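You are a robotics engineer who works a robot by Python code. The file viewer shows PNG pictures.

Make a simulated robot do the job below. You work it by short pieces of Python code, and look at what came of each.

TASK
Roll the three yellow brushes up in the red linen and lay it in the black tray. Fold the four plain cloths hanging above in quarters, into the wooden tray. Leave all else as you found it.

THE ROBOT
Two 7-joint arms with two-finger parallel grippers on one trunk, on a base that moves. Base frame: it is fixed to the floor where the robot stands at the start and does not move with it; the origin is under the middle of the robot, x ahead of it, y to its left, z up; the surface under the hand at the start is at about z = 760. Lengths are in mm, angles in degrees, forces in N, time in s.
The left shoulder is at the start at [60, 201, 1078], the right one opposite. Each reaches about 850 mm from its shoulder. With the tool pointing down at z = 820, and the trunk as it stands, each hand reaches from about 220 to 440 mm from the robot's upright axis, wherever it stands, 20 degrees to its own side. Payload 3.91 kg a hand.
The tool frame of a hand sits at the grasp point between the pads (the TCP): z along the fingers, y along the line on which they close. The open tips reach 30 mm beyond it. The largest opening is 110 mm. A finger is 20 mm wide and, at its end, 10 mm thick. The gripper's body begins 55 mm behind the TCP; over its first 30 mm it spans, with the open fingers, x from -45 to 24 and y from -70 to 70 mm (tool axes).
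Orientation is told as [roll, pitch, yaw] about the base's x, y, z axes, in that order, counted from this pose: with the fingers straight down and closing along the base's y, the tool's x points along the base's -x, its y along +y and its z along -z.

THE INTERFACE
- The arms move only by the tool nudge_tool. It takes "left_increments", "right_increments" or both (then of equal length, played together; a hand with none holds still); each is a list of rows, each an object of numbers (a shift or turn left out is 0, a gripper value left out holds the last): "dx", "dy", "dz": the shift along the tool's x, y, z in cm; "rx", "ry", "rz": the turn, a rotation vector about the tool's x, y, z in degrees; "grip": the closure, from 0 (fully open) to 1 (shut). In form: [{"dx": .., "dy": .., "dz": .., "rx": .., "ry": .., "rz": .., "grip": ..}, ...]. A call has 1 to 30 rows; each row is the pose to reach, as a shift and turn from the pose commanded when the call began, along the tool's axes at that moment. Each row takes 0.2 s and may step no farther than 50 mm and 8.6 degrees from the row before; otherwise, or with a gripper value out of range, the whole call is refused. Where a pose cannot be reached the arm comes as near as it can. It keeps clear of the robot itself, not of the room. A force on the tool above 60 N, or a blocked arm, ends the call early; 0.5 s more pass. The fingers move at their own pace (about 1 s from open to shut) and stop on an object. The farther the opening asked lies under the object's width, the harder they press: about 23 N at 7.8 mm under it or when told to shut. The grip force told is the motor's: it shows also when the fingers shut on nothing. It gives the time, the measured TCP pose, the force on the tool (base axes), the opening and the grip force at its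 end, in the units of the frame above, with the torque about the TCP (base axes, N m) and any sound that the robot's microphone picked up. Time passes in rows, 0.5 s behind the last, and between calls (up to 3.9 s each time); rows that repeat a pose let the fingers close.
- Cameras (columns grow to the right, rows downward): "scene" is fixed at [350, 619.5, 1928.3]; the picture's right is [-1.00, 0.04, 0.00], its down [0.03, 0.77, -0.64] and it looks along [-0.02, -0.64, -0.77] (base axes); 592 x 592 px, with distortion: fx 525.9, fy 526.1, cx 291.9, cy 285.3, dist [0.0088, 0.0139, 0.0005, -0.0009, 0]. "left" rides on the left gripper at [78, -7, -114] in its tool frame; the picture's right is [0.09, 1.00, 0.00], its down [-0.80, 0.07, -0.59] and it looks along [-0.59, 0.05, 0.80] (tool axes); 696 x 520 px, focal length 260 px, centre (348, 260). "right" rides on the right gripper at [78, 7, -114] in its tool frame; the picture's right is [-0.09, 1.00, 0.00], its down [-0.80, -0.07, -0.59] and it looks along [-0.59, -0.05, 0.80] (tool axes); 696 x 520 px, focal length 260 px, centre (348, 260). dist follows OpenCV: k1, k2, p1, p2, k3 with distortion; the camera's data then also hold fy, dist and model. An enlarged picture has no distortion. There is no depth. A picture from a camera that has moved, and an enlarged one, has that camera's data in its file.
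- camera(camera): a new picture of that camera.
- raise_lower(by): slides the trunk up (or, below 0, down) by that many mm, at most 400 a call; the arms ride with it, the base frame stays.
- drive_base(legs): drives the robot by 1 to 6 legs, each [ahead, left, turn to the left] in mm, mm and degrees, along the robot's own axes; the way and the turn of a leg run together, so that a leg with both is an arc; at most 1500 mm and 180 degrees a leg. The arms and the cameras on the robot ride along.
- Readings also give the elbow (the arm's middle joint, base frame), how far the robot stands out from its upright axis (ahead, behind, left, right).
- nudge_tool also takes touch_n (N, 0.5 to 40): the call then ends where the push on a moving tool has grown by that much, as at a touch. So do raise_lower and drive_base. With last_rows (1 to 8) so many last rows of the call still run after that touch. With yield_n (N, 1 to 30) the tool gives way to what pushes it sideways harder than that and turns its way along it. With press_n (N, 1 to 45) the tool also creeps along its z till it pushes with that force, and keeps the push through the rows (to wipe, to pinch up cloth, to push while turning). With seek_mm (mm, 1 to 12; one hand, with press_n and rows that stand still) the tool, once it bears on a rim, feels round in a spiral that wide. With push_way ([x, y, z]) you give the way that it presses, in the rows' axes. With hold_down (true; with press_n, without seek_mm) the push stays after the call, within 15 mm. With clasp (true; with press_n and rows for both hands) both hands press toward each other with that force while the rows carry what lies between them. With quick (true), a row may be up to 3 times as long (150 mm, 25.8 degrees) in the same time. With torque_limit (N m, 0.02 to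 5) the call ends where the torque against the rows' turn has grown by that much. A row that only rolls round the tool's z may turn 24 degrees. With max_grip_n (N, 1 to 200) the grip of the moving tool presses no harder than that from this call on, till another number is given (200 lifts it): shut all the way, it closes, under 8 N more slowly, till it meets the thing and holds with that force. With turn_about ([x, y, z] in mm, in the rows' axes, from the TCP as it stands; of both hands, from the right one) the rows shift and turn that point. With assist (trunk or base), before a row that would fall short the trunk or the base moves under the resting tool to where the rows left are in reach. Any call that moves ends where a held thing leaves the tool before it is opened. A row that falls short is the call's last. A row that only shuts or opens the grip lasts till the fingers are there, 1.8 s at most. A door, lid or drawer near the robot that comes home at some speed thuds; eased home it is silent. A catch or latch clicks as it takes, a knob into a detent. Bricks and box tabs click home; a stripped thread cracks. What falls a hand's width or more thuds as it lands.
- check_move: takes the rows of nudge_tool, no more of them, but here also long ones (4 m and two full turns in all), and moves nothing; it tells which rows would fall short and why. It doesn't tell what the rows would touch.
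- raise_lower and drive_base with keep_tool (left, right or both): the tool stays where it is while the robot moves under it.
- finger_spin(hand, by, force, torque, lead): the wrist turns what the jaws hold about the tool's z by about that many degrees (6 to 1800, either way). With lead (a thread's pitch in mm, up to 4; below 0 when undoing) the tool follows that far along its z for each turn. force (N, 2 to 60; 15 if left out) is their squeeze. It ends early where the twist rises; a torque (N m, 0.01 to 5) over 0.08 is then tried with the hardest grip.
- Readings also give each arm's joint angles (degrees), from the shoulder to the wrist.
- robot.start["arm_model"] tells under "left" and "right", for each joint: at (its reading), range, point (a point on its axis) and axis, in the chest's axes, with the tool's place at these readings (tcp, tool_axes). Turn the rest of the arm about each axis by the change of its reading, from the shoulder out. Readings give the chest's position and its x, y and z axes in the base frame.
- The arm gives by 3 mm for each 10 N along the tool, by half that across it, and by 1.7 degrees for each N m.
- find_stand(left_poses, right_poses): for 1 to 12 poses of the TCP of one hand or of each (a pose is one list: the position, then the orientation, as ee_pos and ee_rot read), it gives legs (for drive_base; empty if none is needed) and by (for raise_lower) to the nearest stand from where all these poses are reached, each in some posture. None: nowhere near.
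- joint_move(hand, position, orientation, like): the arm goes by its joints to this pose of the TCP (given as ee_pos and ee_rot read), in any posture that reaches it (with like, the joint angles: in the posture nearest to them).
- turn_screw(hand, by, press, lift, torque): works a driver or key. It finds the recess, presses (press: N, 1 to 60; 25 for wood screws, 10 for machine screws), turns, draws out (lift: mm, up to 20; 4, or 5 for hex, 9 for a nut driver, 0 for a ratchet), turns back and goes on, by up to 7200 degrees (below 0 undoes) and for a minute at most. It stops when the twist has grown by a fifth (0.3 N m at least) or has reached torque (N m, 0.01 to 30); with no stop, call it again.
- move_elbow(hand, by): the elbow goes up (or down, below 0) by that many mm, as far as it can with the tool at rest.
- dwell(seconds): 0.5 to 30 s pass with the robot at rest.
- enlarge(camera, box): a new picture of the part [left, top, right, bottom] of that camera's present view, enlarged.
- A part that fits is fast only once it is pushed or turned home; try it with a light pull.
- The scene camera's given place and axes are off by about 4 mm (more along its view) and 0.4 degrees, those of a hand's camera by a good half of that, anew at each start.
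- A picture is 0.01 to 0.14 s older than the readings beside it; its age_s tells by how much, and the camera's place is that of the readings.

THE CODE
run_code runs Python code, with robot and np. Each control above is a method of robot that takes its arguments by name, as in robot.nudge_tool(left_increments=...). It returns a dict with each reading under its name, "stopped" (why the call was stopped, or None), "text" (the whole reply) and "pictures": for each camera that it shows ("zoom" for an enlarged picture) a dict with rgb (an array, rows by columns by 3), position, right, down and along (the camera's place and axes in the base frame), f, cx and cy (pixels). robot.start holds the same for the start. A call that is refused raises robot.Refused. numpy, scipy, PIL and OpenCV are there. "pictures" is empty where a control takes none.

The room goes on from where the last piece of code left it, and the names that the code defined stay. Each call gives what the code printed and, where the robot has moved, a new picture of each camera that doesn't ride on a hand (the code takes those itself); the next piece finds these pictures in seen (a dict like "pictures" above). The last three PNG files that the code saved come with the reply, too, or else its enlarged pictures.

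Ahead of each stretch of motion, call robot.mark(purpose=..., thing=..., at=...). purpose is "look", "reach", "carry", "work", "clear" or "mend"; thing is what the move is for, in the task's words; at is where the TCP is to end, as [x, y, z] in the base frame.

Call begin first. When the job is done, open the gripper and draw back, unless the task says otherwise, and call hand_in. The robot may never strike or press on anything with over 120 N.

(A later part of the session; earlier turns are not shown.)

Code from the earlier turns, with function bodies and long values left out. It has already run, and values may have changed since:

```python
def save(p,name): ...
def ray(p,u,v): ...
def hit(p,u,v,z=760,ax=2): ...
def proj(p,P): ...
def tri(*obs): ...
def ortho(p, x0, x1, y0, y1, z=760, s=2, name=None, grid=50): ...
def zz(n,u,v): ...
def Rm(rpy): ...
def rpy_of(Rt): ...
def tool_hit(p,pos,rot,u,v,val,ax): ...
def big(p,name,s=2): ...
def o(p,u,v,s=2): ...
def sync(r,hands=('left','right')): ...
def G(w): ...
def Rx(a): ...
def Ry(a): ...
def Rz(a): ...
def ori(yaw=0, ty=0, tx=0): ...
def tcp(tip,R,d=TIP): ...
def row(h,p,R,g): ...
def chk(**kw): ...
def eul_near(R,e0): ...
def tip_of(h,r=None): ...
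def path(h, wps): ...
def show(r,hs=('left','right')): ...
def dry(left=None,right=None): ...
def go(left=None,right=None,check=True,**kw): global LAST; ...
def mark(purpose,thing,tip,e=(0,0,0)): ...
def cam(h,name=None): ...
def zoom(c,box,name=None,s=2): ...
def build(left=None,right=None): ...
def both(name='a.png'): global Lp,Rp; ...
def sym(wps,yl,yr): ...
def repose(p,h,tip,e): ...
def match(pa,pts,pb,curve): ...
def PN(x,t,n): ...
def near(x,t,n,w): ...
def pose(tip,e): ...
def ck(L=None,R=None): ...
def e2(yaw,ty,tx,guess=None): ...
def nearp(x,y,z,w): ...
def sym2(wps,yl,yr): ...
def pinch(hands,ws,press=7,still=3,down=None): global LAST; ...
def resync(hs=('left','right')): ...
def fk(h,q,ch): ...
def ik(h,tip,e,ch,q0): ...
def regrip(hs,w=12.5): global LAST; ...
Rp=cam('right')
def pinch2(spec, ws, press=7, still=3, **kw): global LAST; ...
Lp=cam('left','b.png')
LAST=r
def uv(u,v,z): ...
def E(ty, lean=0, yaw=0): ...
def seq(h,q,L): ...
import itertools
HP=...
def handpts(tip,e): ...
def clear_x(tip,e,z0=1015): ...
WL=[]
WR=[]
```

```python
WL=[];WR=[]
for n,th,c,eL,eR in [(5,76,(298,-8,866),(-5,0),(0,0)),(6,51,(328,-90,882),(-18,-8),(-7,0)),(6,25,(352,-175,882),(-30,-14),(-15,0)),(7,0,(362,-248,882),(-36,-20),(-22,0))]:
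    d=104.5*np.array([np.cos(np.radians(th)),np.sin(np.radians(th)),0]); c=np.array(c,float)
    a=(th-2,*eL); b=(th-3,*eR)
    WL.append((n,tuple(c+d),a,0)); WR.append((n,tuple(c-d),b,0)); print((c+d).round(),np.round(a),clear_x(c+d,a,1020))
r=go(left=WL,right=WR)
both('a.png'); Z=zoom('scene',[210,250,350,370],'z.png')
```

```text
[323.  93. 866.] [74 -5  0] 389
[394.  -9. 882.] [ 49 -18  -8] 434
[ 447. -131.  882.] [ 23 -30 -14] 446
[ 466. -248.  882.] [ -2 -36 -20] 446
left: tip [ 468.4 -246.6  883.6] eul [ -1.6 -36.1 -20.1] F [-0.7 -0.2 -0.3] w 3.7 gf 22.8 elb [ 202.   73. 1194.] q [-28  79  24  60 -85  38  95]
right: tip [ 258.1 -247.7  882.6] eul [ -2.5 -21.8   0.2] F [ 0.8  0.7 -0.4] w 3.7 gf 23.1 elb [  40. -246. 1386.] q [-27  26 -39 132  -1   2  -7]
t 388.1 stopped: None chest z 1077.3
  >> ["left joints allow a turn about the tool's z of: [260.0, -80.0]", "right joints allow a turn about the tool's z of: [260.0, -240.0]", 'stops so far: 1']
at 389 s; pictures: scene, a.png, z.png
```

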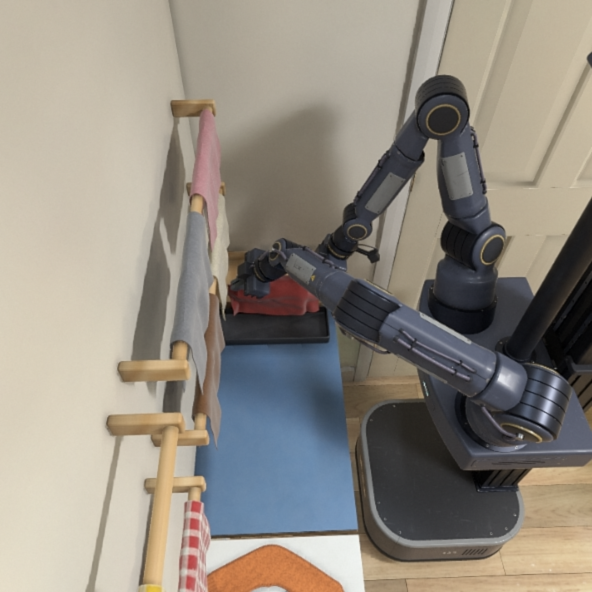

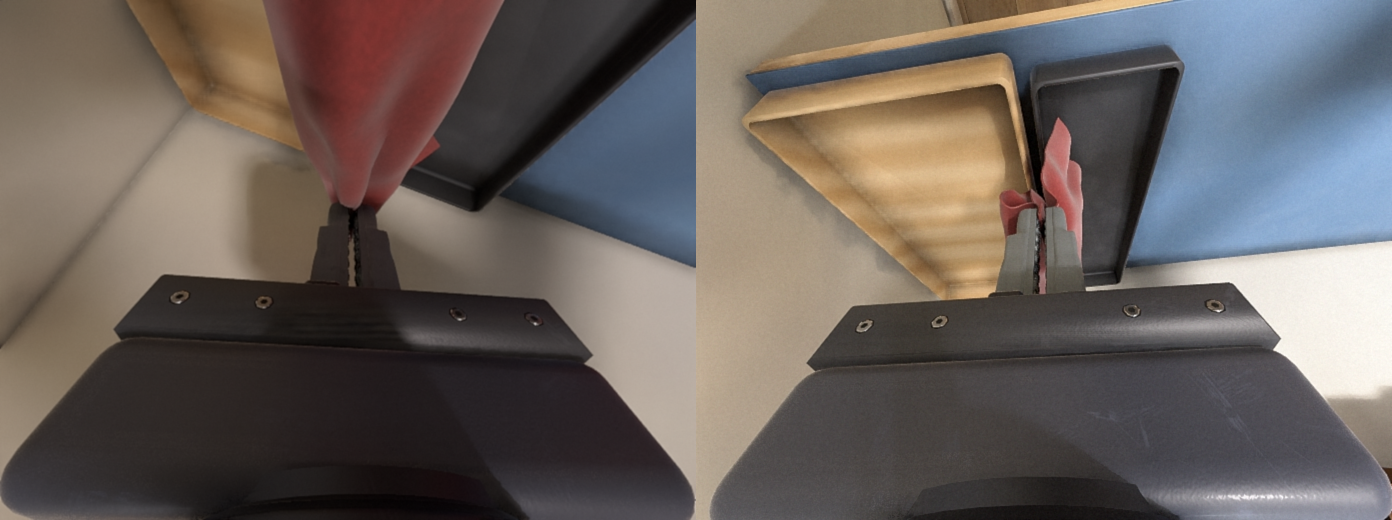

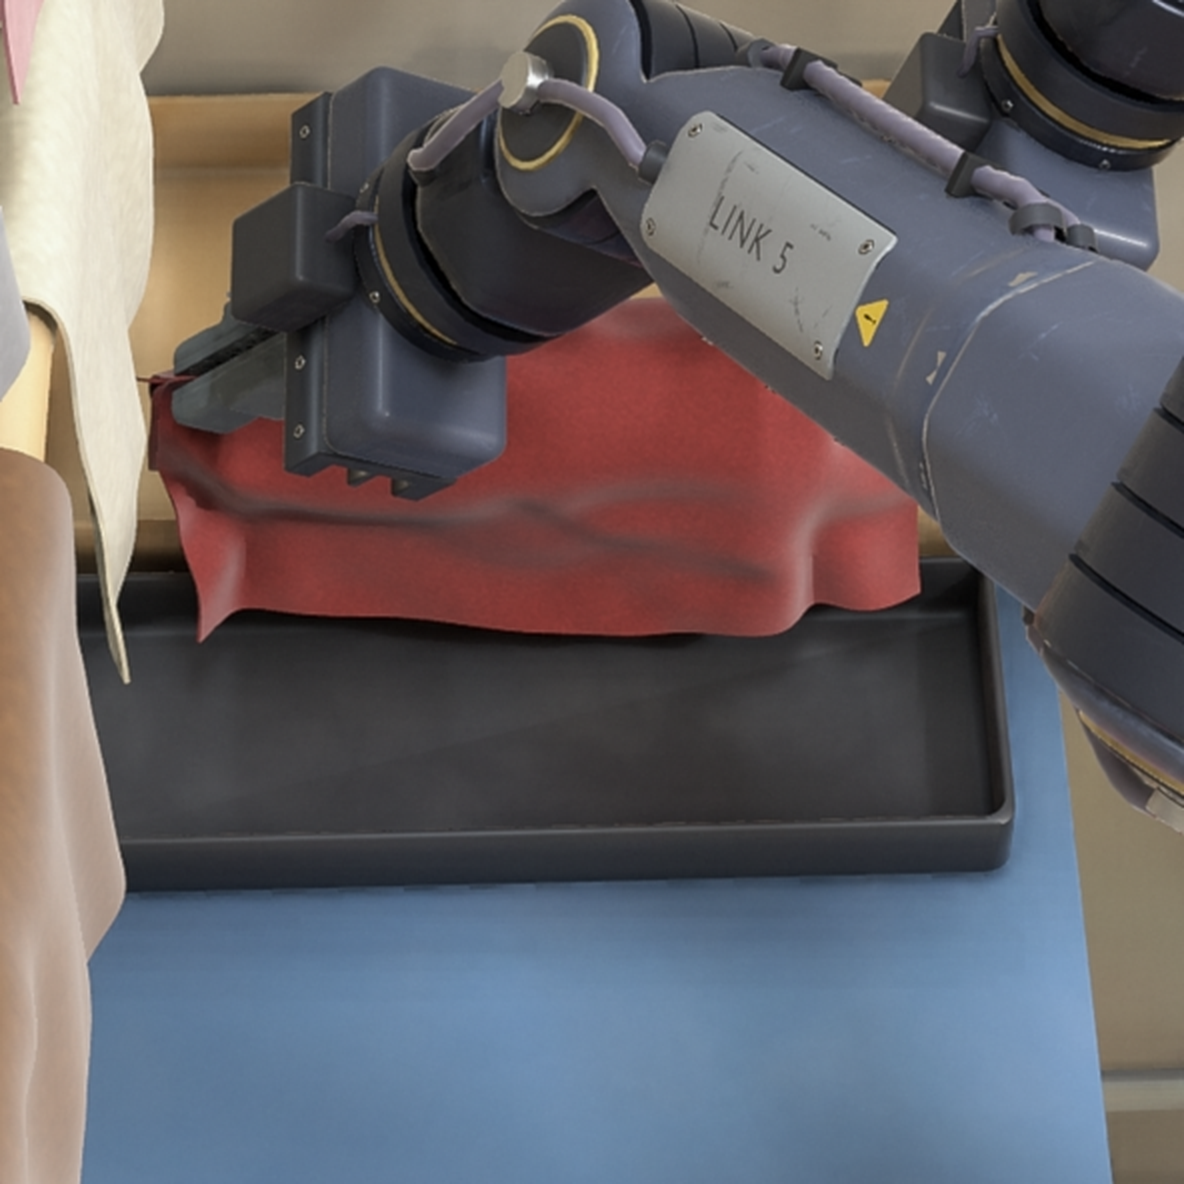

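```python
print(tri(o(Z,919,594),(Rp,362,118)))
print(tri(o(Z,200,641),(Lp,438,143)))
for z in (763,770,778): print(z,hit(*o(Z,620,636),z),hit(*o(Z,300,613),z))
print('floor edges',hit(*o(Z,120,622),763),hit(*o(Z,950,612),763),'rim',hit(*o(Z,500,828),785),hit(*o(Z,960,562),785),hit(*o(Z,1003,812),785))
ZR=zoom('right',[280,100,420,270],'zr.png')
```

```text
(array([ 245.3, -231.5,  793.7]), [0.9, 0.9])
(array([ 471.5, -213.6,  800.9]), [3.2, 3.2])
763 [ 341.4 -241.9  763. ] [ 445.5 -255.1  763. ]
770 [ 341.4 -236.7  770. ] [ 444.9 -249.8  770. ]
778 [ 341.5 -230.8  778. ] [ 444.3 -243.8  778. ]
floor edges [ 504.1 -253.6  763. ] [ 233.5 -247.6  763. ] rim [ 380.5 -153.5  785. ] [ 230.9 -251.2  785. ] [ 225.  -153.7  785. ]
at 389 s; pictures: zr.png
```

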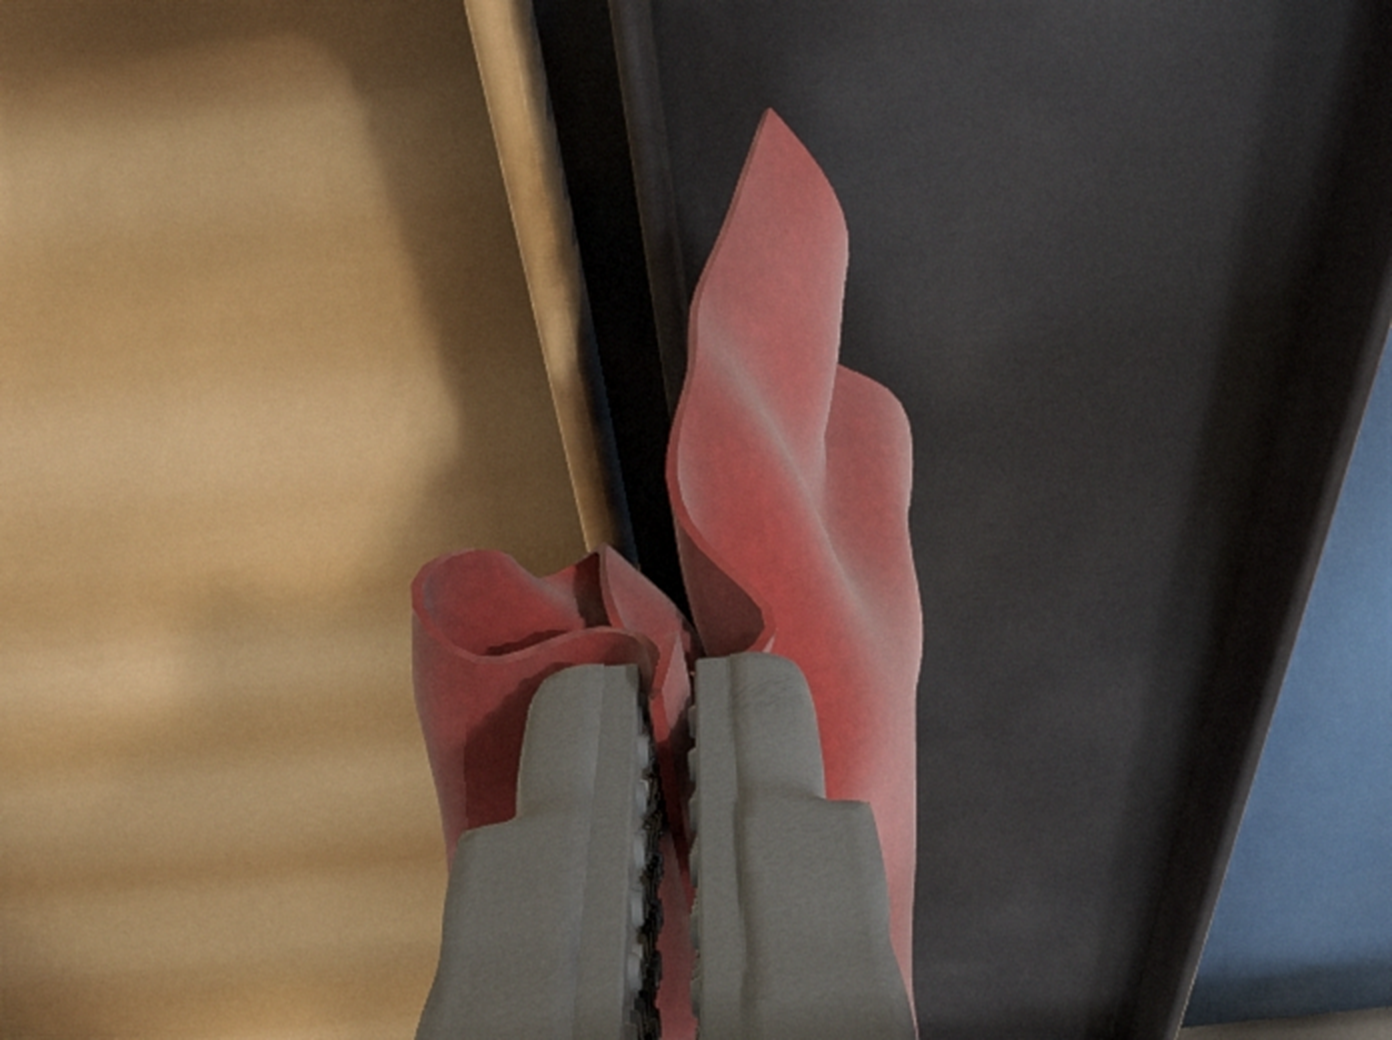

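```python
WL=[];WR=[]
for n,y,z,eL,eR in [(4,-254,862,(-36,-20),(-22,0)),(5,-222,849,(-35,-20),(-22,0)),(5,-200,822,(-33,-19),(-21,0)),(4,-196,800,(-31,-17),(-20,0)),(4,-199,786,(-30,-15),(-20,0))]:
    WL.append((n,(469,y-1,z),(-1,*eL),0)); WR.append((n,(260,y+1,z),(-1,*eR),0))
r=go(left=WL,right=WR)
both('a.png'); Z=zoom('scene',[210,270,350,370],'z.png')
```

```text
left: tip [ 470.3 -199.3  787. ] eul [ -0.6 -29.7 -15. ] F [-0.4  0.   0.8] w 3.7 gf 22.7 elb [ 222.   88. 1146.] q [-22  85  23  58 -83  36  88]
right: tip [ 259.9 -197.4  786.3] eul [ -0.6 -20.2   0.3] F [0.6 0.5 0. ] w 3.7 gf 22.9 elb [ 146. -201. 1319.] q [-20  48 -27 130   3 -15  -2]
t 393.4 stopped: None chest z 1076.6
  >> ["left joints allow a turn about the tool's z of: [260.0, -160.0]", "right joints allow a turn about the tool's z of: [300.0, -230.0]", 'stops so far: 1']
at 393 s; pictures: scene, a.png, z.png
```

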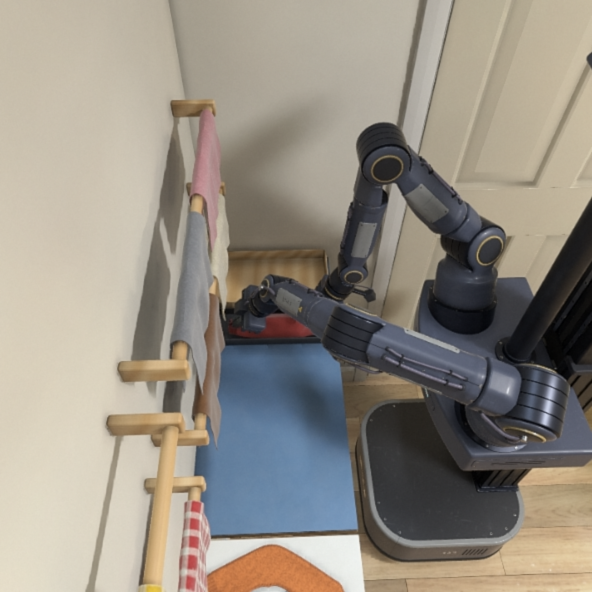

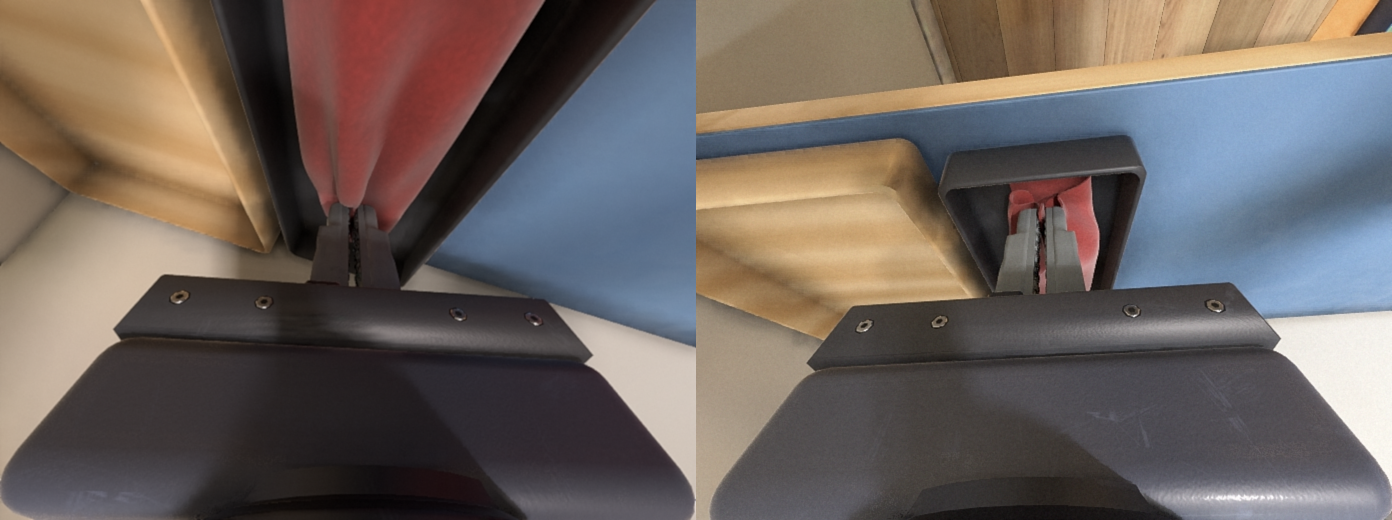

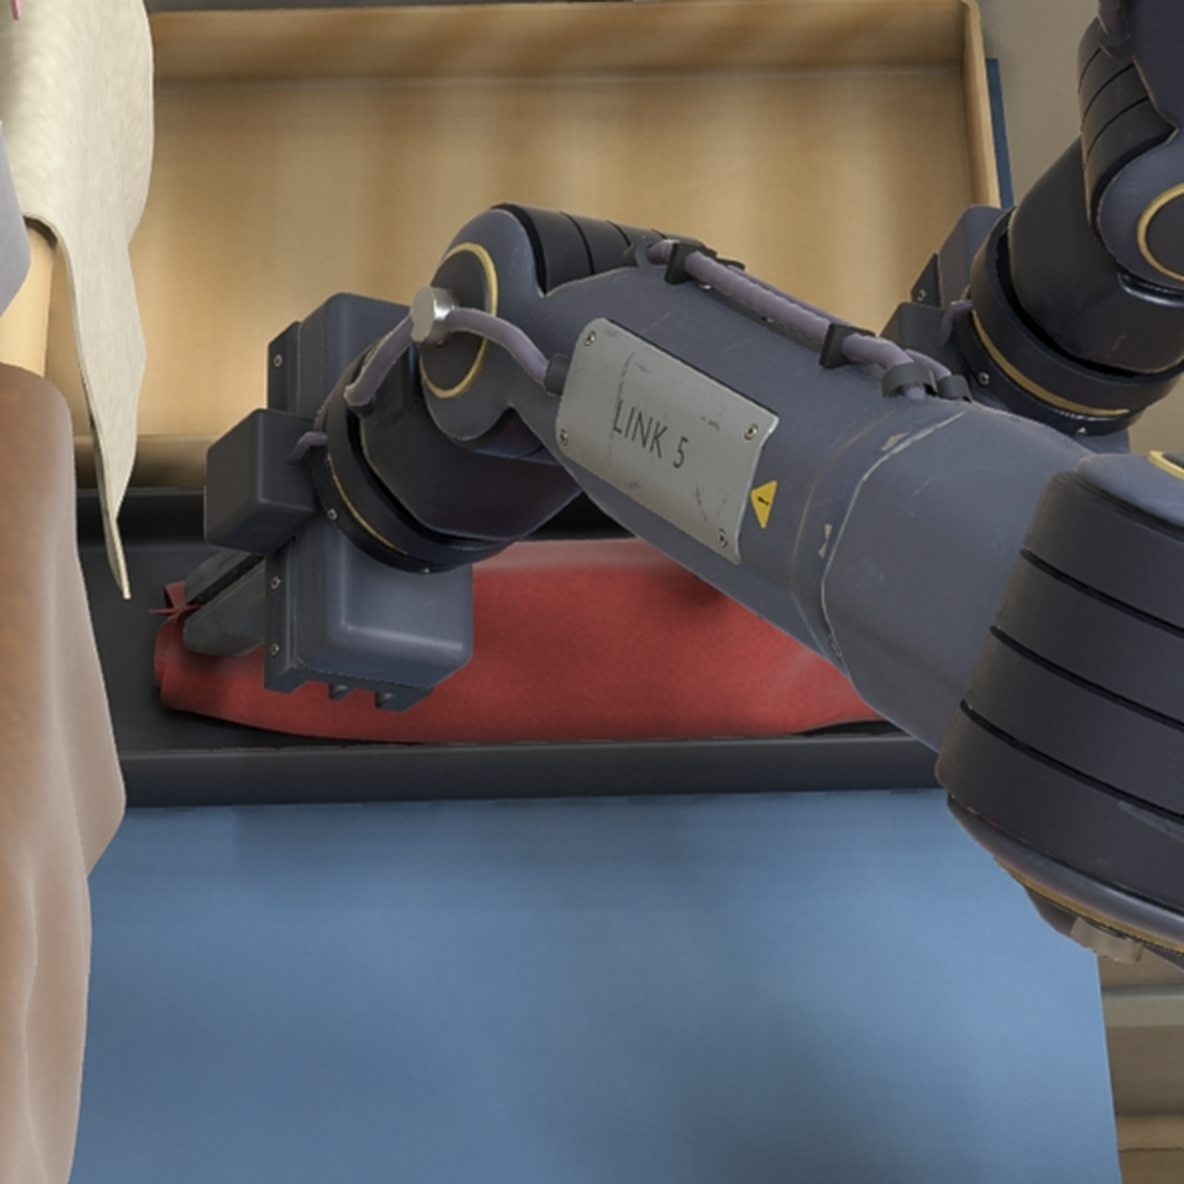

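```python
def seq(h,q,L,ch,pr=True):
    worst=0
    for tip,e in L:
        q,err,pts=ik(h,tip,e,ch,q); worst=max(worst,err)
        if pr: print(h,np.array(tip),e,'err',round(err,1),'q',q.round().astype(int),'elb',pts[3].round(),'wr',pts[5].round())
    return worst
qL=np.array(LAST['left_joint angles']);qR=np.array(LAST['right_joint angles'])
ch=np.array([-80,0,1140.])
seq('left',qL,[((400,-100,950),(-30,-35,-10)),((400,100,1150),(-70,-45,0)),((440,203,1400),(-90,-45,0)),((482,203,1355),(-90,-45,0)),((380,203,1400),(-90,-45,0)),((400,130,1100),(-90,-45,0)),((430,80,890),(-90,-45,0)),((300,80,775),(-90,-52,0)),((400,0,1200),(-90,-45,0)),((440,-80,1400),(-90,-45,0)),((482,-80,1355),(-90,-45,0))],ch)
seq('right',qR,[((300,-150,950),(30,-30,0)),((400,-50,1150),(70,-45,0)),((440,43,1400),(90,-45,0)),((482,43,1355),(90,-45,0)),((380,43,1400),(90,-45,0)),((400,-30,1100),(90,-45,0)),((430,-80,890),(90,-45,0)),((300,-80,775),(90,-52,0)),((358,0,762),(0,0,0)),((358,-200,930),(-45,-10,0)),((505,-365,880),(-90,-30,0)),((395,-365,778),(-90,-45,0)),((360,-365,880),(-90,-25,0)),((255,-365,778),(-90,-40,0)),((400,-240,1200),(0,-45,0)),((440,-240,1400),(90,-45,0))],ch)
print({k:v for k,v in LAST.items() if 'stand' in k or 'base' in k})
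```

```text
left [ 400 -100  950] (-30, -35, -10) err 0.0 q [ -25   56   21  106 -102   44   93] elb [ 234.  155. 1357.] wr [ 265.  -67. 1140.]
left [ 400  100 1150] (-70, -45, 0) err 0.0 q [-10  11  23 120 -75  41  10] elb [  43.  303. 1456.] wr [ 234.  100. 1316.]
left [ 440  203 1400] (-90, -45, 0) err 0.0 q [ 90 -13 100  74 -14  62 -82] elb [ -22.  243. 1476.] wr [ 274.  203. 1566.]
left [ 482  203 1355] (-90, -45, 0) err 0.0 q [106 -18 108  77  -4  53 -87] elb [   7.  215. 1477.] wr [ 316.  203. 1521.]
left [ 380  203 1400] (-90, -45, 0) err 0.0 q [100   7 138  83 -45  74 -60] elb [ -29.  354. 1442.] wr [ 214.  203. 1566.]
left [ 400  130 1100] (-90, -45, 0) err 0.0 q [ 98 -29 109 127 -36   5 -40] elb [   2.  150. 1474.] wr [ 234.  130. 1266.]
left [430  80 890] (-90, -45, 0) err 0.0 q [118 -78 127 121 -11 -30 -33] elb [ 132.  -50. 1307.] wr [ 264.   80. 1056.]
left [300  80 775] (-90, -52, 0) err 75.5 q [126 -81 144 133   4 -47 -49] elb [ 173.  -36. 1283.] wr [ 175.  103. 1004.]
left [ 400    0 1200] (-90, -45, 0) err 0.0 q [ 83 -38 108 105  -7  32 -54] elb [ -47.   97. 1461.] wr [ 234.    0. 1366.]
left [ 440  -80 1400] (-90, -45, 0) err 0.0 q [101 -45 117  50   1  73 -62] elb [  24.   62. 1445.] wr [ 274.  -80. 1566.]
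left [ 482  -80 1355] (-90, -45, 0) err 0.0 q [106 -48 119  53   3  65 -62] elb [  46.   51. 1436.] wr [ 316.  -80. 1521.]
right [ 300 -150  950] (30, -30, 0) err 0.0 q [-57  37 -48 142   2 -13 -16] elb [  91. -133. 1451.] wr [ 183. -150. 1154.]
right [ 400  -50 1150] (70, -45, 0) err 0.0 q [-92  34 -69 116 -18  20 -27] elb [ -29. -122. 1469.] wr [ 234.  -50. 1316.]
right [ 440   43 1400] (90, -45, 0) err 0.0 q [-78  37 -55  56  -9  70 -60] elb [  20. -105. 1461.] wr [ 274.   43. 1566.]
right [ 482   43 1355] (90, -45, 0) err 0.0 q [-73  41 -53  59  -7  62 -61] elb [  43.  -93. 1454.] wr [ 316.   43. 1521.]
right [ 380   43 1400] (90, -45, 0) err 0.0 q [-91  32 -59  66 -15  71 -54] elb [ -26. -132. 1471.] wr [ 214.   43. 1566.]
right [ 400  -30 1100] (90, -45, 0) err 0.0 q [-88  43 -65 119 -13  11 -46] elb [ -13.  -72. 1452.] wr [ 234.  -30. 1266.]
right [430 -80 890] (90, -45, 0) err 0.0 q [-60  75 -50 121  -6 -29 -41] elb [ 141.   35. 1319.] wr [ 264.  -80. 1056.]
right [300 -80 775] (90, -52, 0) err 0.0 q [-73 107 -29 128  33 -55 -38] elb [  72.  122. 1153.] wr [115. -80. 920.]
right [358   0 762] (0, 0, 0) err 0.0 q [-47  82 -35  92  42  29  -4] elb [ 207.   11. 1270.] wr [358.   0. 997.]
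right [ 358 -200  930] (-45, -10, 0) err 0.0 q [-47  50 -60 117  48  30   4] elb [ 156.  -98. 1408.] wr [ 317. -200. 1161.]
right [ 505 -365  880] (-90, -30, 0) err 0.0 q [-10  57 -50  94  89  28  -4] elb [ 259. -220. 1328.] wr [ 388. -365. 1084.]
right [ 395 -365  778] (-90, -45, 0) err 0.0 q [ -3  80 -54 113 150  67 -56] elb [ 311. -206. 1200.] wr [ 229. -365.  944.]
right [ 360 -365  880] (-90, -25, 0) err 0.0 q [-23  68 -77 119 108  54 -22] elb [ 268. -131. 1300.] wr [ 261. -365. 1093.]
right [ 255 -365  778] (-90, -40, 0) err 0.0 q [  3  91 -62 130 149  91 -61] elb [ 316. -214. 1130.] wr [ 104. -365.  958.]
right [ 400 -240 1200] (0, -45, 0) err 0.0 q [ -49   90 -144  116  102  104  -66] elb [ 201.   37. 1226.] wr [ 234. -240. 1366.]
right [ 440 -240 1400] (90, -45, 0) err 0.0 q [ -54   62 -144   74   85   99 -134] elb [ 152.  -28. 1372.] wr [ 274. -240. 1566.]
{'stands out': [630.0, 290.0, 290.0, 290.0]}
at 393 s; pictures: none, as the robot has not moved
```

```python
LPs=[pose(*a) for a in [((482,203,1355),(-90,-45,0)),((400,203,1400),(-90,-45,0)),((482,-80,1355),(-90,-45,0)),((450,80,890),(-90,-45,0)),((320,80,775),(-90,-50,0))]]
RPs=[pose(*a) for a in [((482,43,1355),(90,-45,0)),((400,43,1400),(90,-45,0)),((482,-240,1355),(90,-45,0)),((450,-80,890),(90,-45,0)),((320,-80,775),(90,-50,0))]]
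print(robot.find_stand(left_poses=LPs,right_poses=RPs)['text'])
RP2=[pose(*a) for a in [((380,0,762),(0,0,0)),((505,-365,880),(-90,-30,0)),((395,-365,778),(-90,-45,0)),((255,-365,778),(-90,-40,0)),((482,43,1355),(90,-45,0))]]
print(robot.find_stand(right_poses=RP2)['text'])
print(LAST['text'])
```

```text
legs: None
by: None
legs: [[150.0, 150.0, 0.0]]
by: 0.0
time_s: 393.4
left_ee_pos: [455.4, -192.6, 812.2]
left_ee_rot: [-16.8, -28.8, 7.7]
left_wrist_force: [-0.4, 0.0, 0.8]
left_ft_torque: [0.0, 0.03, 0.02]
left_width: 3.7
left_grasp_force: 22.7
left_joint angles: [-22.3, 85.4, 22.9, 58.4, -83.0, 36.3, 87.9]
left_elbow: [222.0, 88.0, 1146.0]
right_ee_pos: [249.5, -197.5, 814.5]
right_ee_rot: [0.5, -20.2, -0.7]
right_wrist_force: [0.6, 0.5, 0.0]
right_ft_torque: [-0.09, 0.03, 0.01]
right_width: 3.7
right_grasp_force: 22.9
right_joint angles: [-19.7, 48.0, -26.6, 130.1, 3.0, -14.8, -1.5]
right_elbow: [146.0, -201.0, 1319.0]
left joints allow a turn about the tool's z of: [260.0, -160.0]
right joints allow a turn about the tool's z of: [300.0, -230.0]
trunk travel left (down, up): [-522.0, 68.0]
robot x, y, heading: [-150.2, 0.6, 0.2]
stands out: [630.0, 290.0, 290.0, 290.0]
chest position: [-147.1, -2.3, 1076.6]
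chest axes: [[1.0, -0.0021, -0.0023], [0.0021, 1.0, 0.0008], [0.0023, -0.0008, 1.0]]
stops so far: 1
at 393 s; pictures: scene
```

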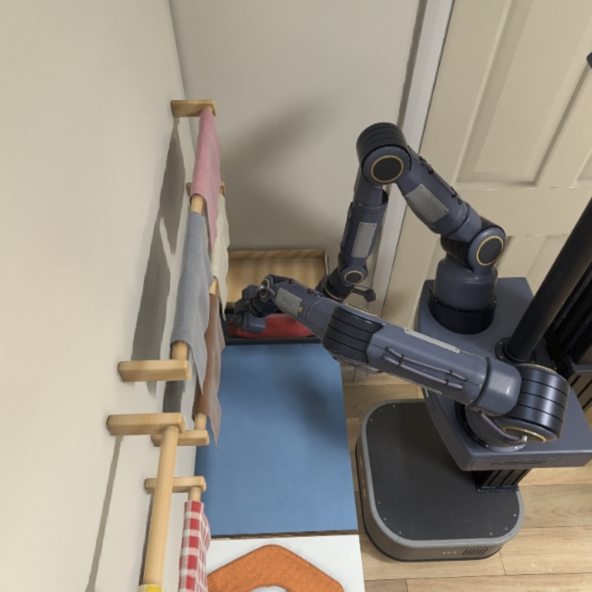

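```python
def fs(L=None,R=None):
    kw={}
    if L: kw['left_poses']=[pose(*a) for a in L]
    if R: kw['right_poses']=[pose(*a) for a in R]
    r=robot.find_stand(**kw); return r['legs'],r['by']
for t in (45,55,65):
    print('tilt',t)
    print(' grey',fs([((482,203,1357),(-90,-t,0)),((440,203,1395),(-90,-t,0))],[((482,43,1357),(90,-t,0)),((440,43,1395),(90,-t,0))]))
    print(' pink',fs([((482,-80,1357),(-90,-t,0)),((440,-80,1395),(-90,-t,0))],[((482,-240,1357),(90,-t,0)),((440,-240,1395),(90,-t,0))]))
    print(' brown',fs([((482,203,1157),(-90,-t,0)),((380,203,1200),(-90,-t,0))],[((482,43,1157),(90,-t,0)),((380,43,1200),(90,-t,0))]))
    print(' cream',fs([((482,-80,1157),(-90,-t,0)),((380,-80,1200),(-90,-t,0))],[((482,-240,1157),(90,-t,0)),((380,-240,1200),(90,-t,0))]))
for x in (300,340,380):
  for t in (35,50):
    print('lay',x,t,fs([((x+120,80,890),(-90,-t,0)),((x,80,775),(-90,-t,0))],[((x+120,-80,890),(90,-t,0)),((x,-80,775),(90,-t,0))]))
print('centre',fs(None,[((380,0,762),(0,0,0))]))
print('far',fs(None,[((505,-365,880),(-90,-30,0)),((395,-365,778),(-90,-45,0))]))
print('near',fs(None,[((365,-365,880),(-90,-30,0)),((255,-365,778),(-90,-40,0))]))
```

```text
tilt 45
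 grey ([[225.0, 150.0, 0.0]], 0.0)
 pink ([[300.0, -75.0, 0.0]], 0.0)
 brown ([[75.0, 0.0, 0.0]], 0.0)
 cream ([[0.0, -75.0, 0.0]], 0.0)
tilt 55
 grey ([[150.0, 75.0, 0.0]], 0.0)
 pink ([[225.0, -75.0, 0.0]], 0.0)
 brown ([], 0.0)
 cream ([], 0.0)
tilt 65
 grey ([[75.0, 75.0, 0.0]], 0.0)
 pink ([[75.0, -75.0, 0.0]], 0.0)
 brown ([], -100.0)
 cream ([], 0.0)
lay 300 35 ([[0.0, 0.0, 15.0]], -100.0)
lay 300 50 ([[0.0, 75.0, 0.0]], -200.0)
lay 340 35 ([[0.0, 0.0, 15.0]], -100.0)
lay 340 50 ([[0.0, 0.0, 15.0]], -100.0)
lay 380 35 ([[0.0, 150.0, 0.0]], 0.0)
lay 380 50 ([[0.0, 0.0, 15.0]], -100.0)
centre ([[150.0, 75.0, 0.0]], 0.0)
far ([], 0.0)
near ([], 0.0)
at 393 s; pictures: scene
```

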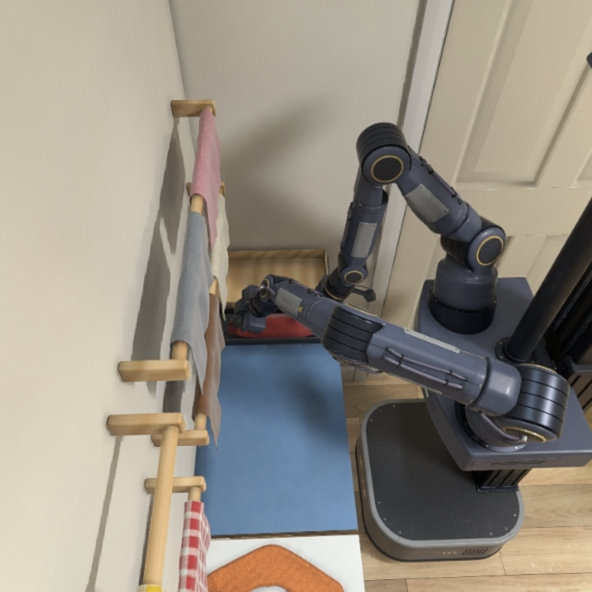

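```python
mark('clear','red linen',(430,-150,880),(-15,-35,-12))
r=go(left=[(2,(469,-201,783),(-1,-30,-15),0),(3,None,None,20),(3,(455,-193,815),(-1,-30,-15),22),(5,(415,-120,885),(-20,-35,-10),30)],
     right=[(2,(260,-199,782),(-1,-20,0),0),(3,None,None,20),(3,(252,-199,815),(-1,-20,0),22),(5,(255,-200,880),(10,-20,0),30)])
both('a.png'); Z=zoom('scene',[210,270,350,370],'z.png')
```

```text
left: tip [ 416.8 -118.4  886. ] eul [-19.6 -34.8 -10.1] F [-0.2 -0.2 -0.2] w 29.6 gf 0.0 elb [ 186.  145. 1266.] q [-23  62  19  88 -92  40  86]
right: tip [ 255.2 -199.3  880.4] eul [ 10.  -19.7  -0.3] F [0.3 0.4 0.1] w 29.9 gf 0.1 elb [  46. -197. 1387.] q [-40  31 -43 132   0   4  -8]
t 401.8 stopped: None chest z 1077.5
  >> ["left joints allow a turn about the tool's z of: [250.0, -80.0]", "right joints allow a turn about the tool's z of: [260.0, -240.0]", 'stops so far: 1']
at 402 s; pictures: scene, a.png, z.png
```

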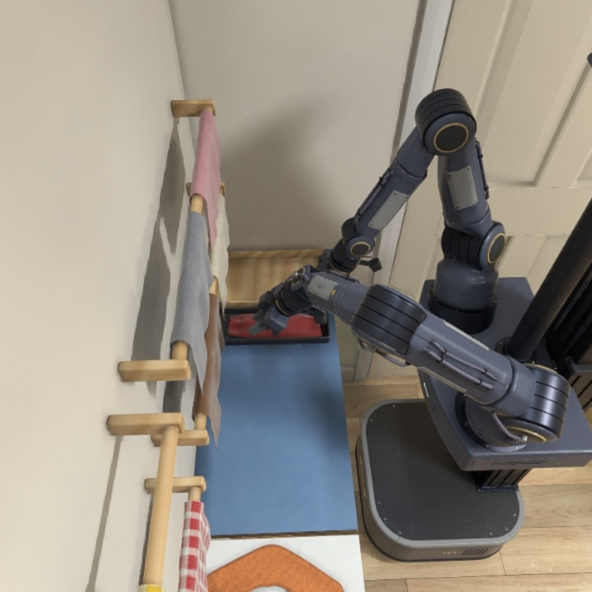

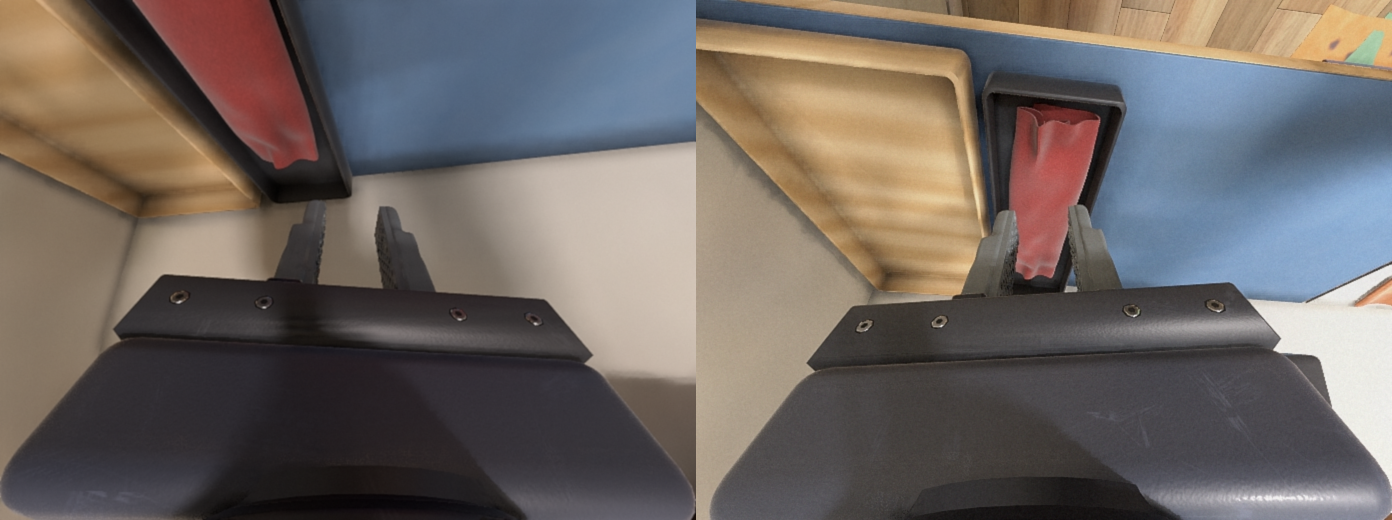

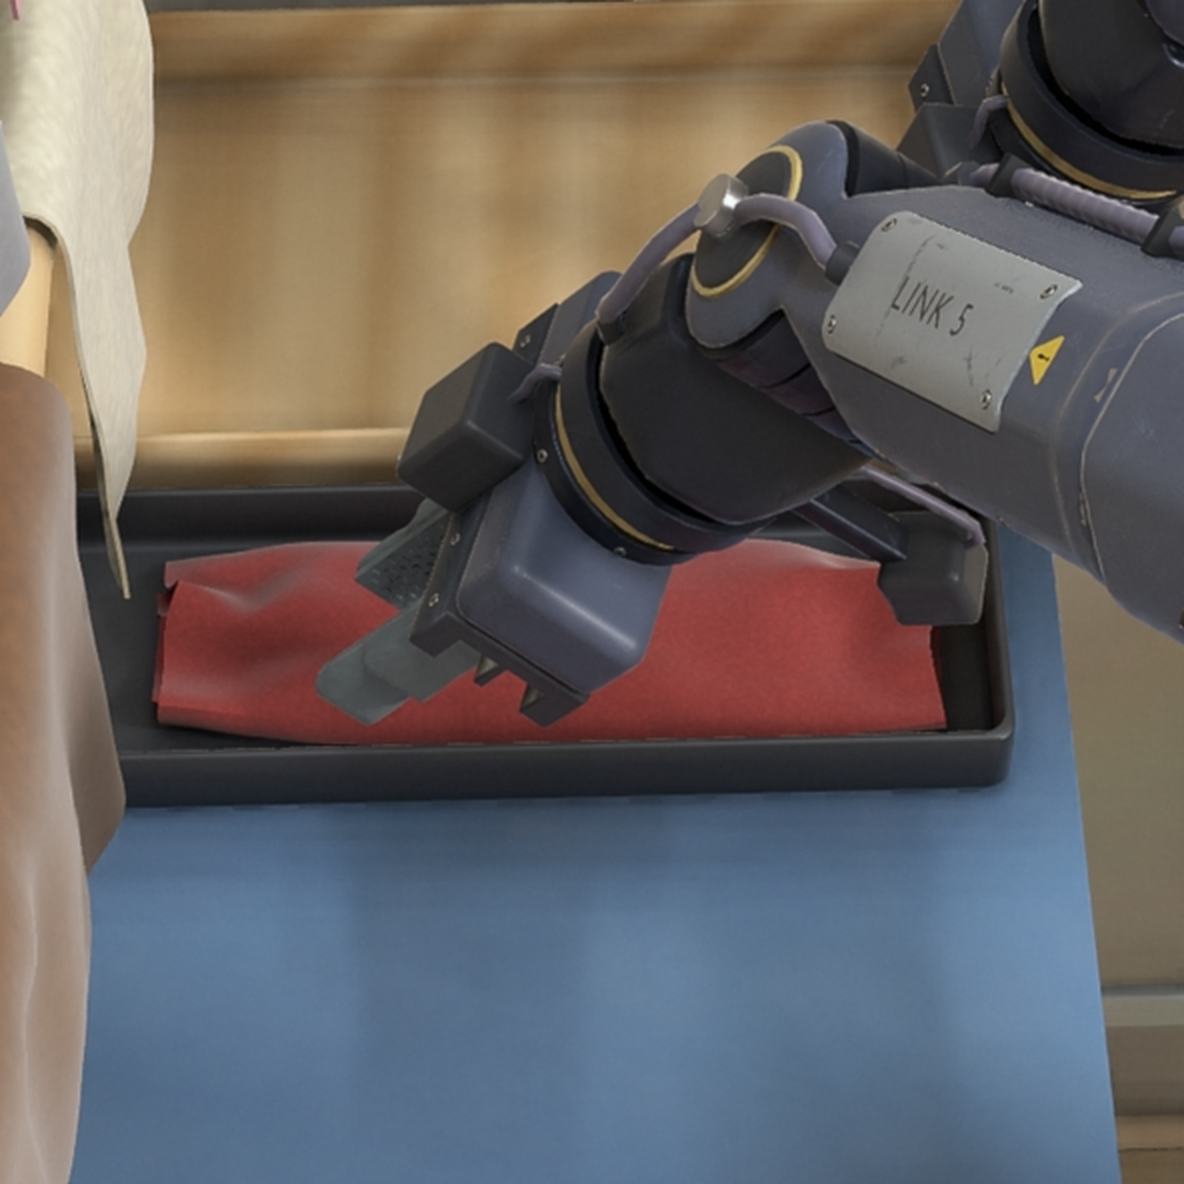

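```python
ZR=zoom('right',[295,80,435,185],'zr.png')
ZG=zoom('scene',[110,180,290,400],'z.png')
ZP=zoom('scene',[150,90,270,260],'zp.png')
```

```text
at 402 s; pictures: zr.png, z.png, zp.png
```

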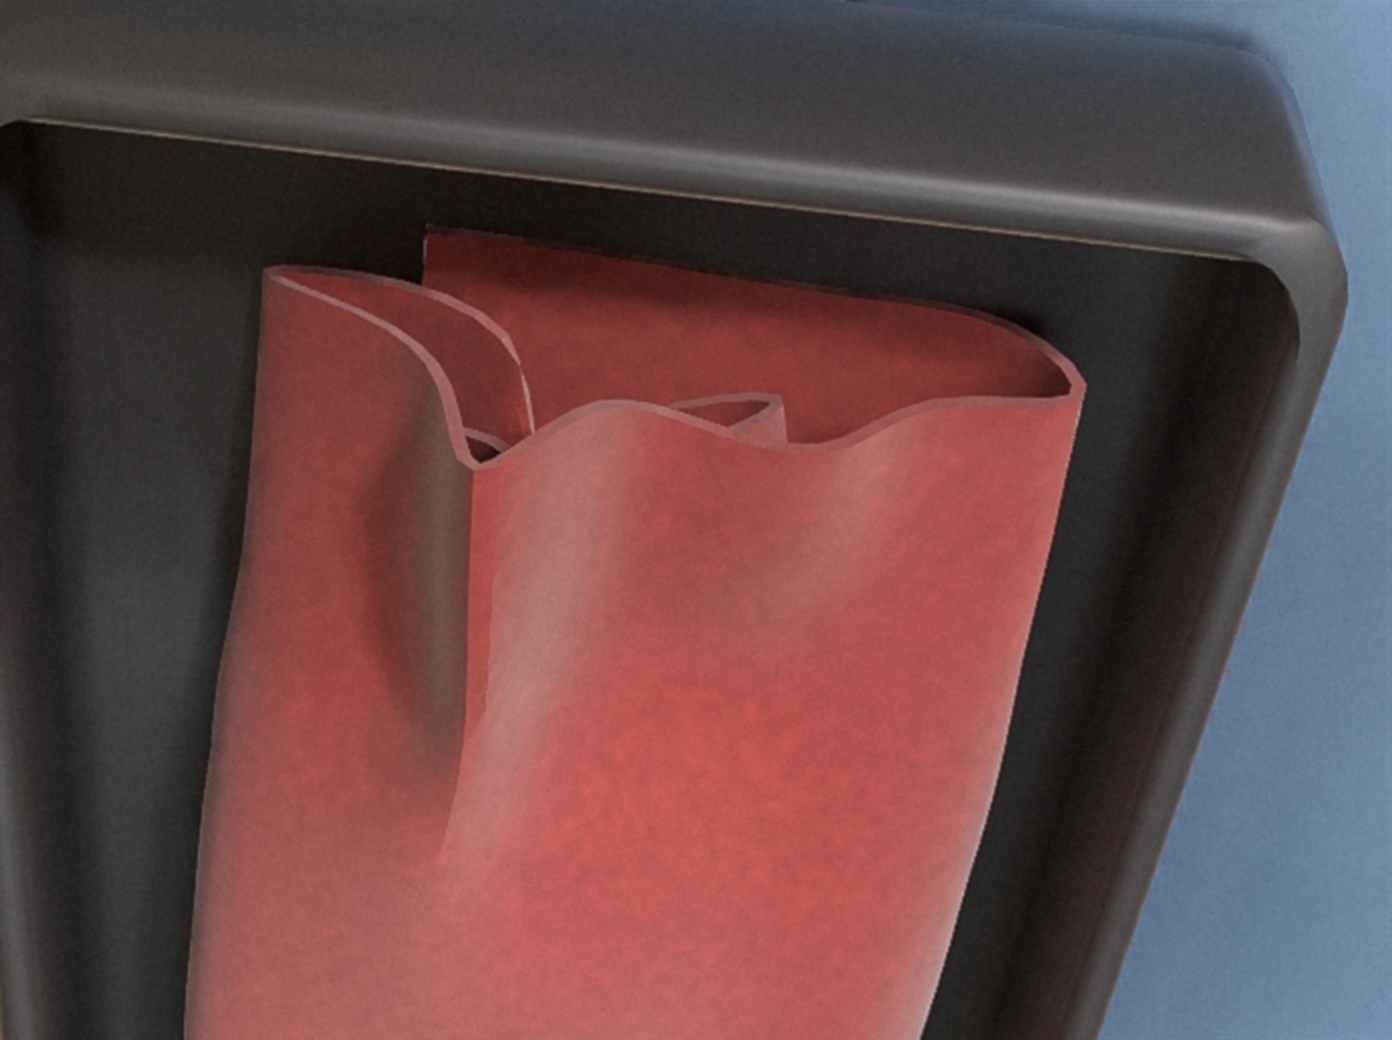

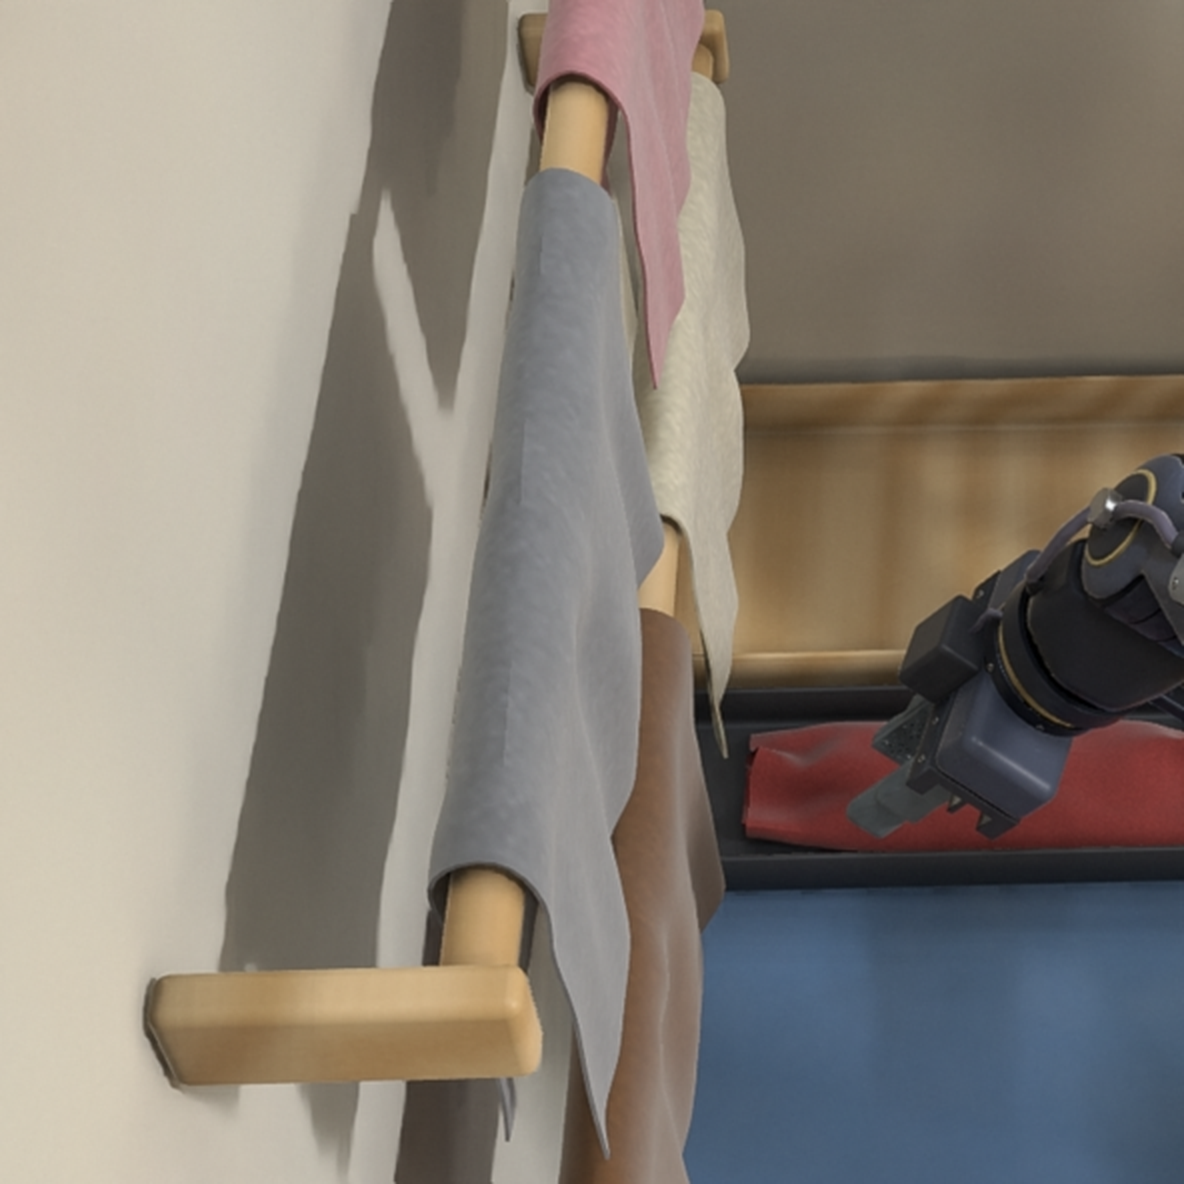

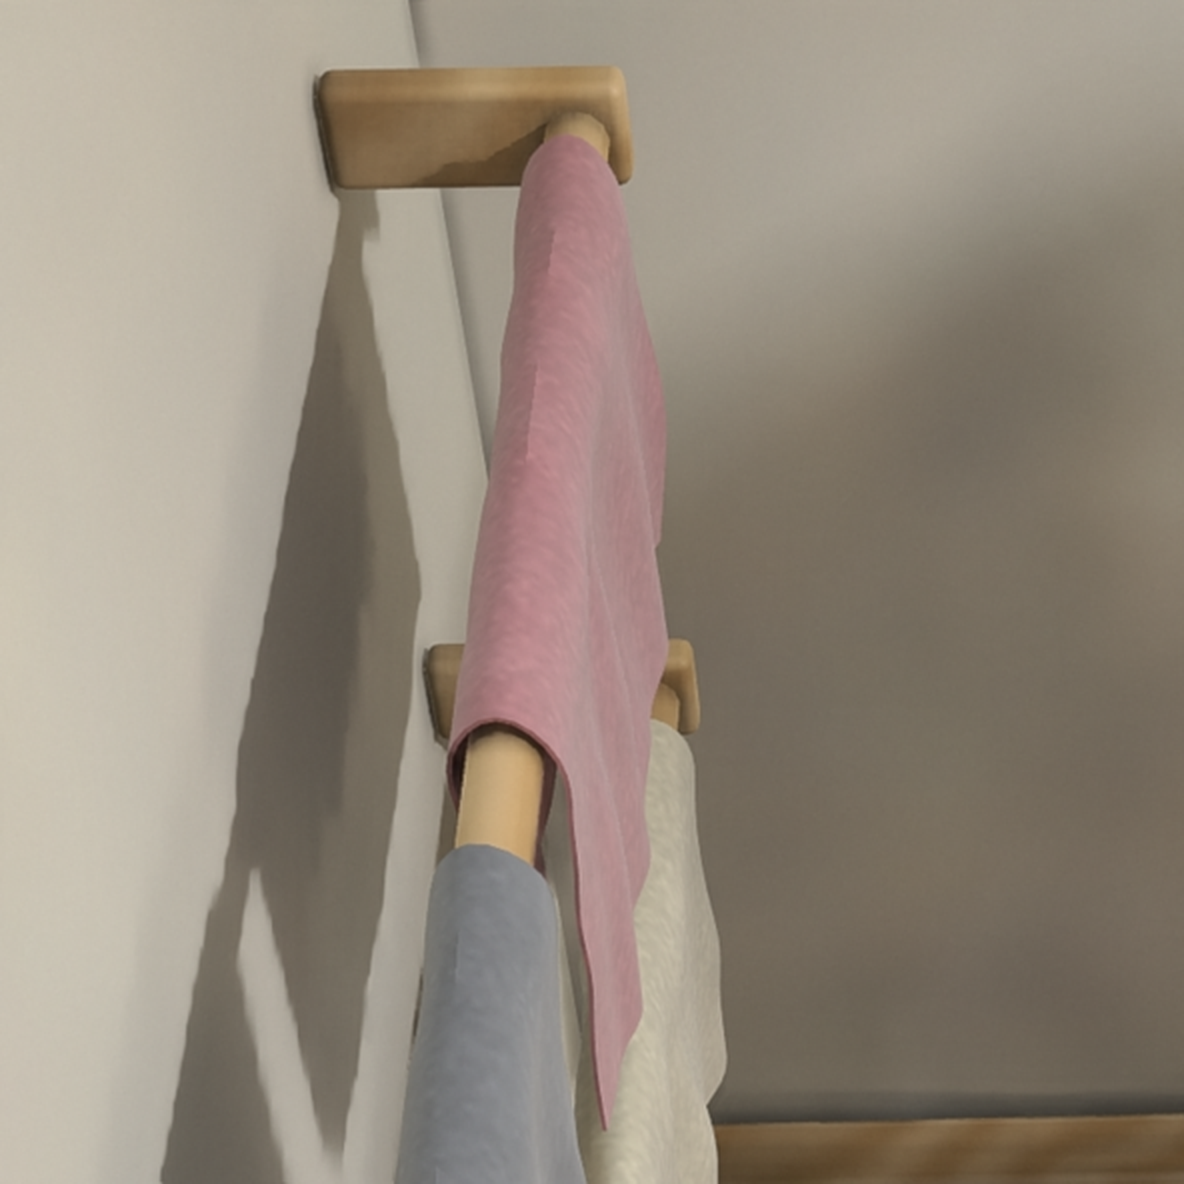

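```python
WL=[(8,(360,40,1000),(-45,-38,-5),36),(8,(330,160,1160),(-72,-43,0),40),(8,(335,200,1330),(-90,-45,0),44)]
WR=[(8,(300,-160,1000),(40,-30,0),36),(8,(320,-50,1160),(70,-40,0),40),(8,(335,42,1330),(90,-45,0),44)]
dry(left=WL,right=WR)
```

```text
check: every row is in reach
at 402 s; pictures: scene
```

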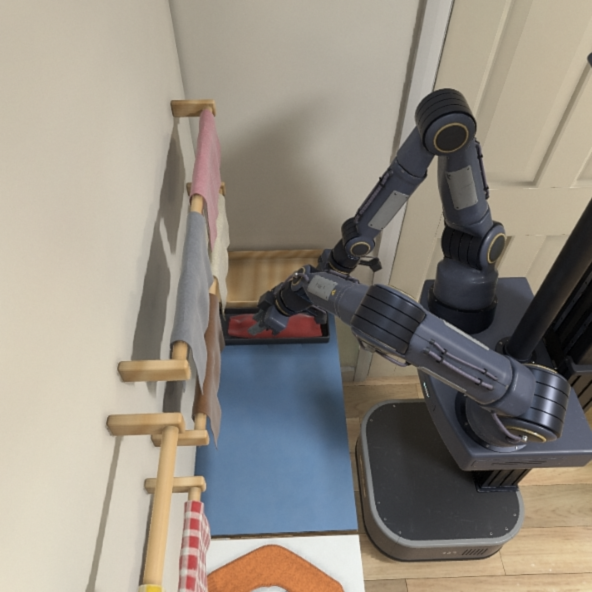

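```python
mark('reach','grey cloth',(482,200,1357),(-90,-45,0))
r=go(left=WL,right=WR)
both('a.png'); Z=zoom('scene',[210,270,350,370],'z.png')
```

```text
left: tip [ 335.8  201.9 1330.6] eul [-89.3 -44.9   0.4] F [ 0.1 -0.1 -0.2] w 42.8 gf 0.1 elb [-102.  316. 1395.] q [ -2  -2  26  82 -36  68 -66]
right: tip [ 334.6   43.9 1329.6] eul [ 90.3 -44.9   0.3] F [0.1 0.6 0.1] w 43.9 gf 0.1 elb [ -70. -141. 1410.] q [-83  31 -48  65 -20  70 -52]
t 407.7 stopped: None chest z 1078.0
  >> ["left joints allow a turn about the tool's z of: [100.0, -240.0]", "right joints allow a turn about the tool's z of: [150.0, -130.0]", 'stops so far: 1']
at 408 s; pictures: scene, a.png, z.png
```

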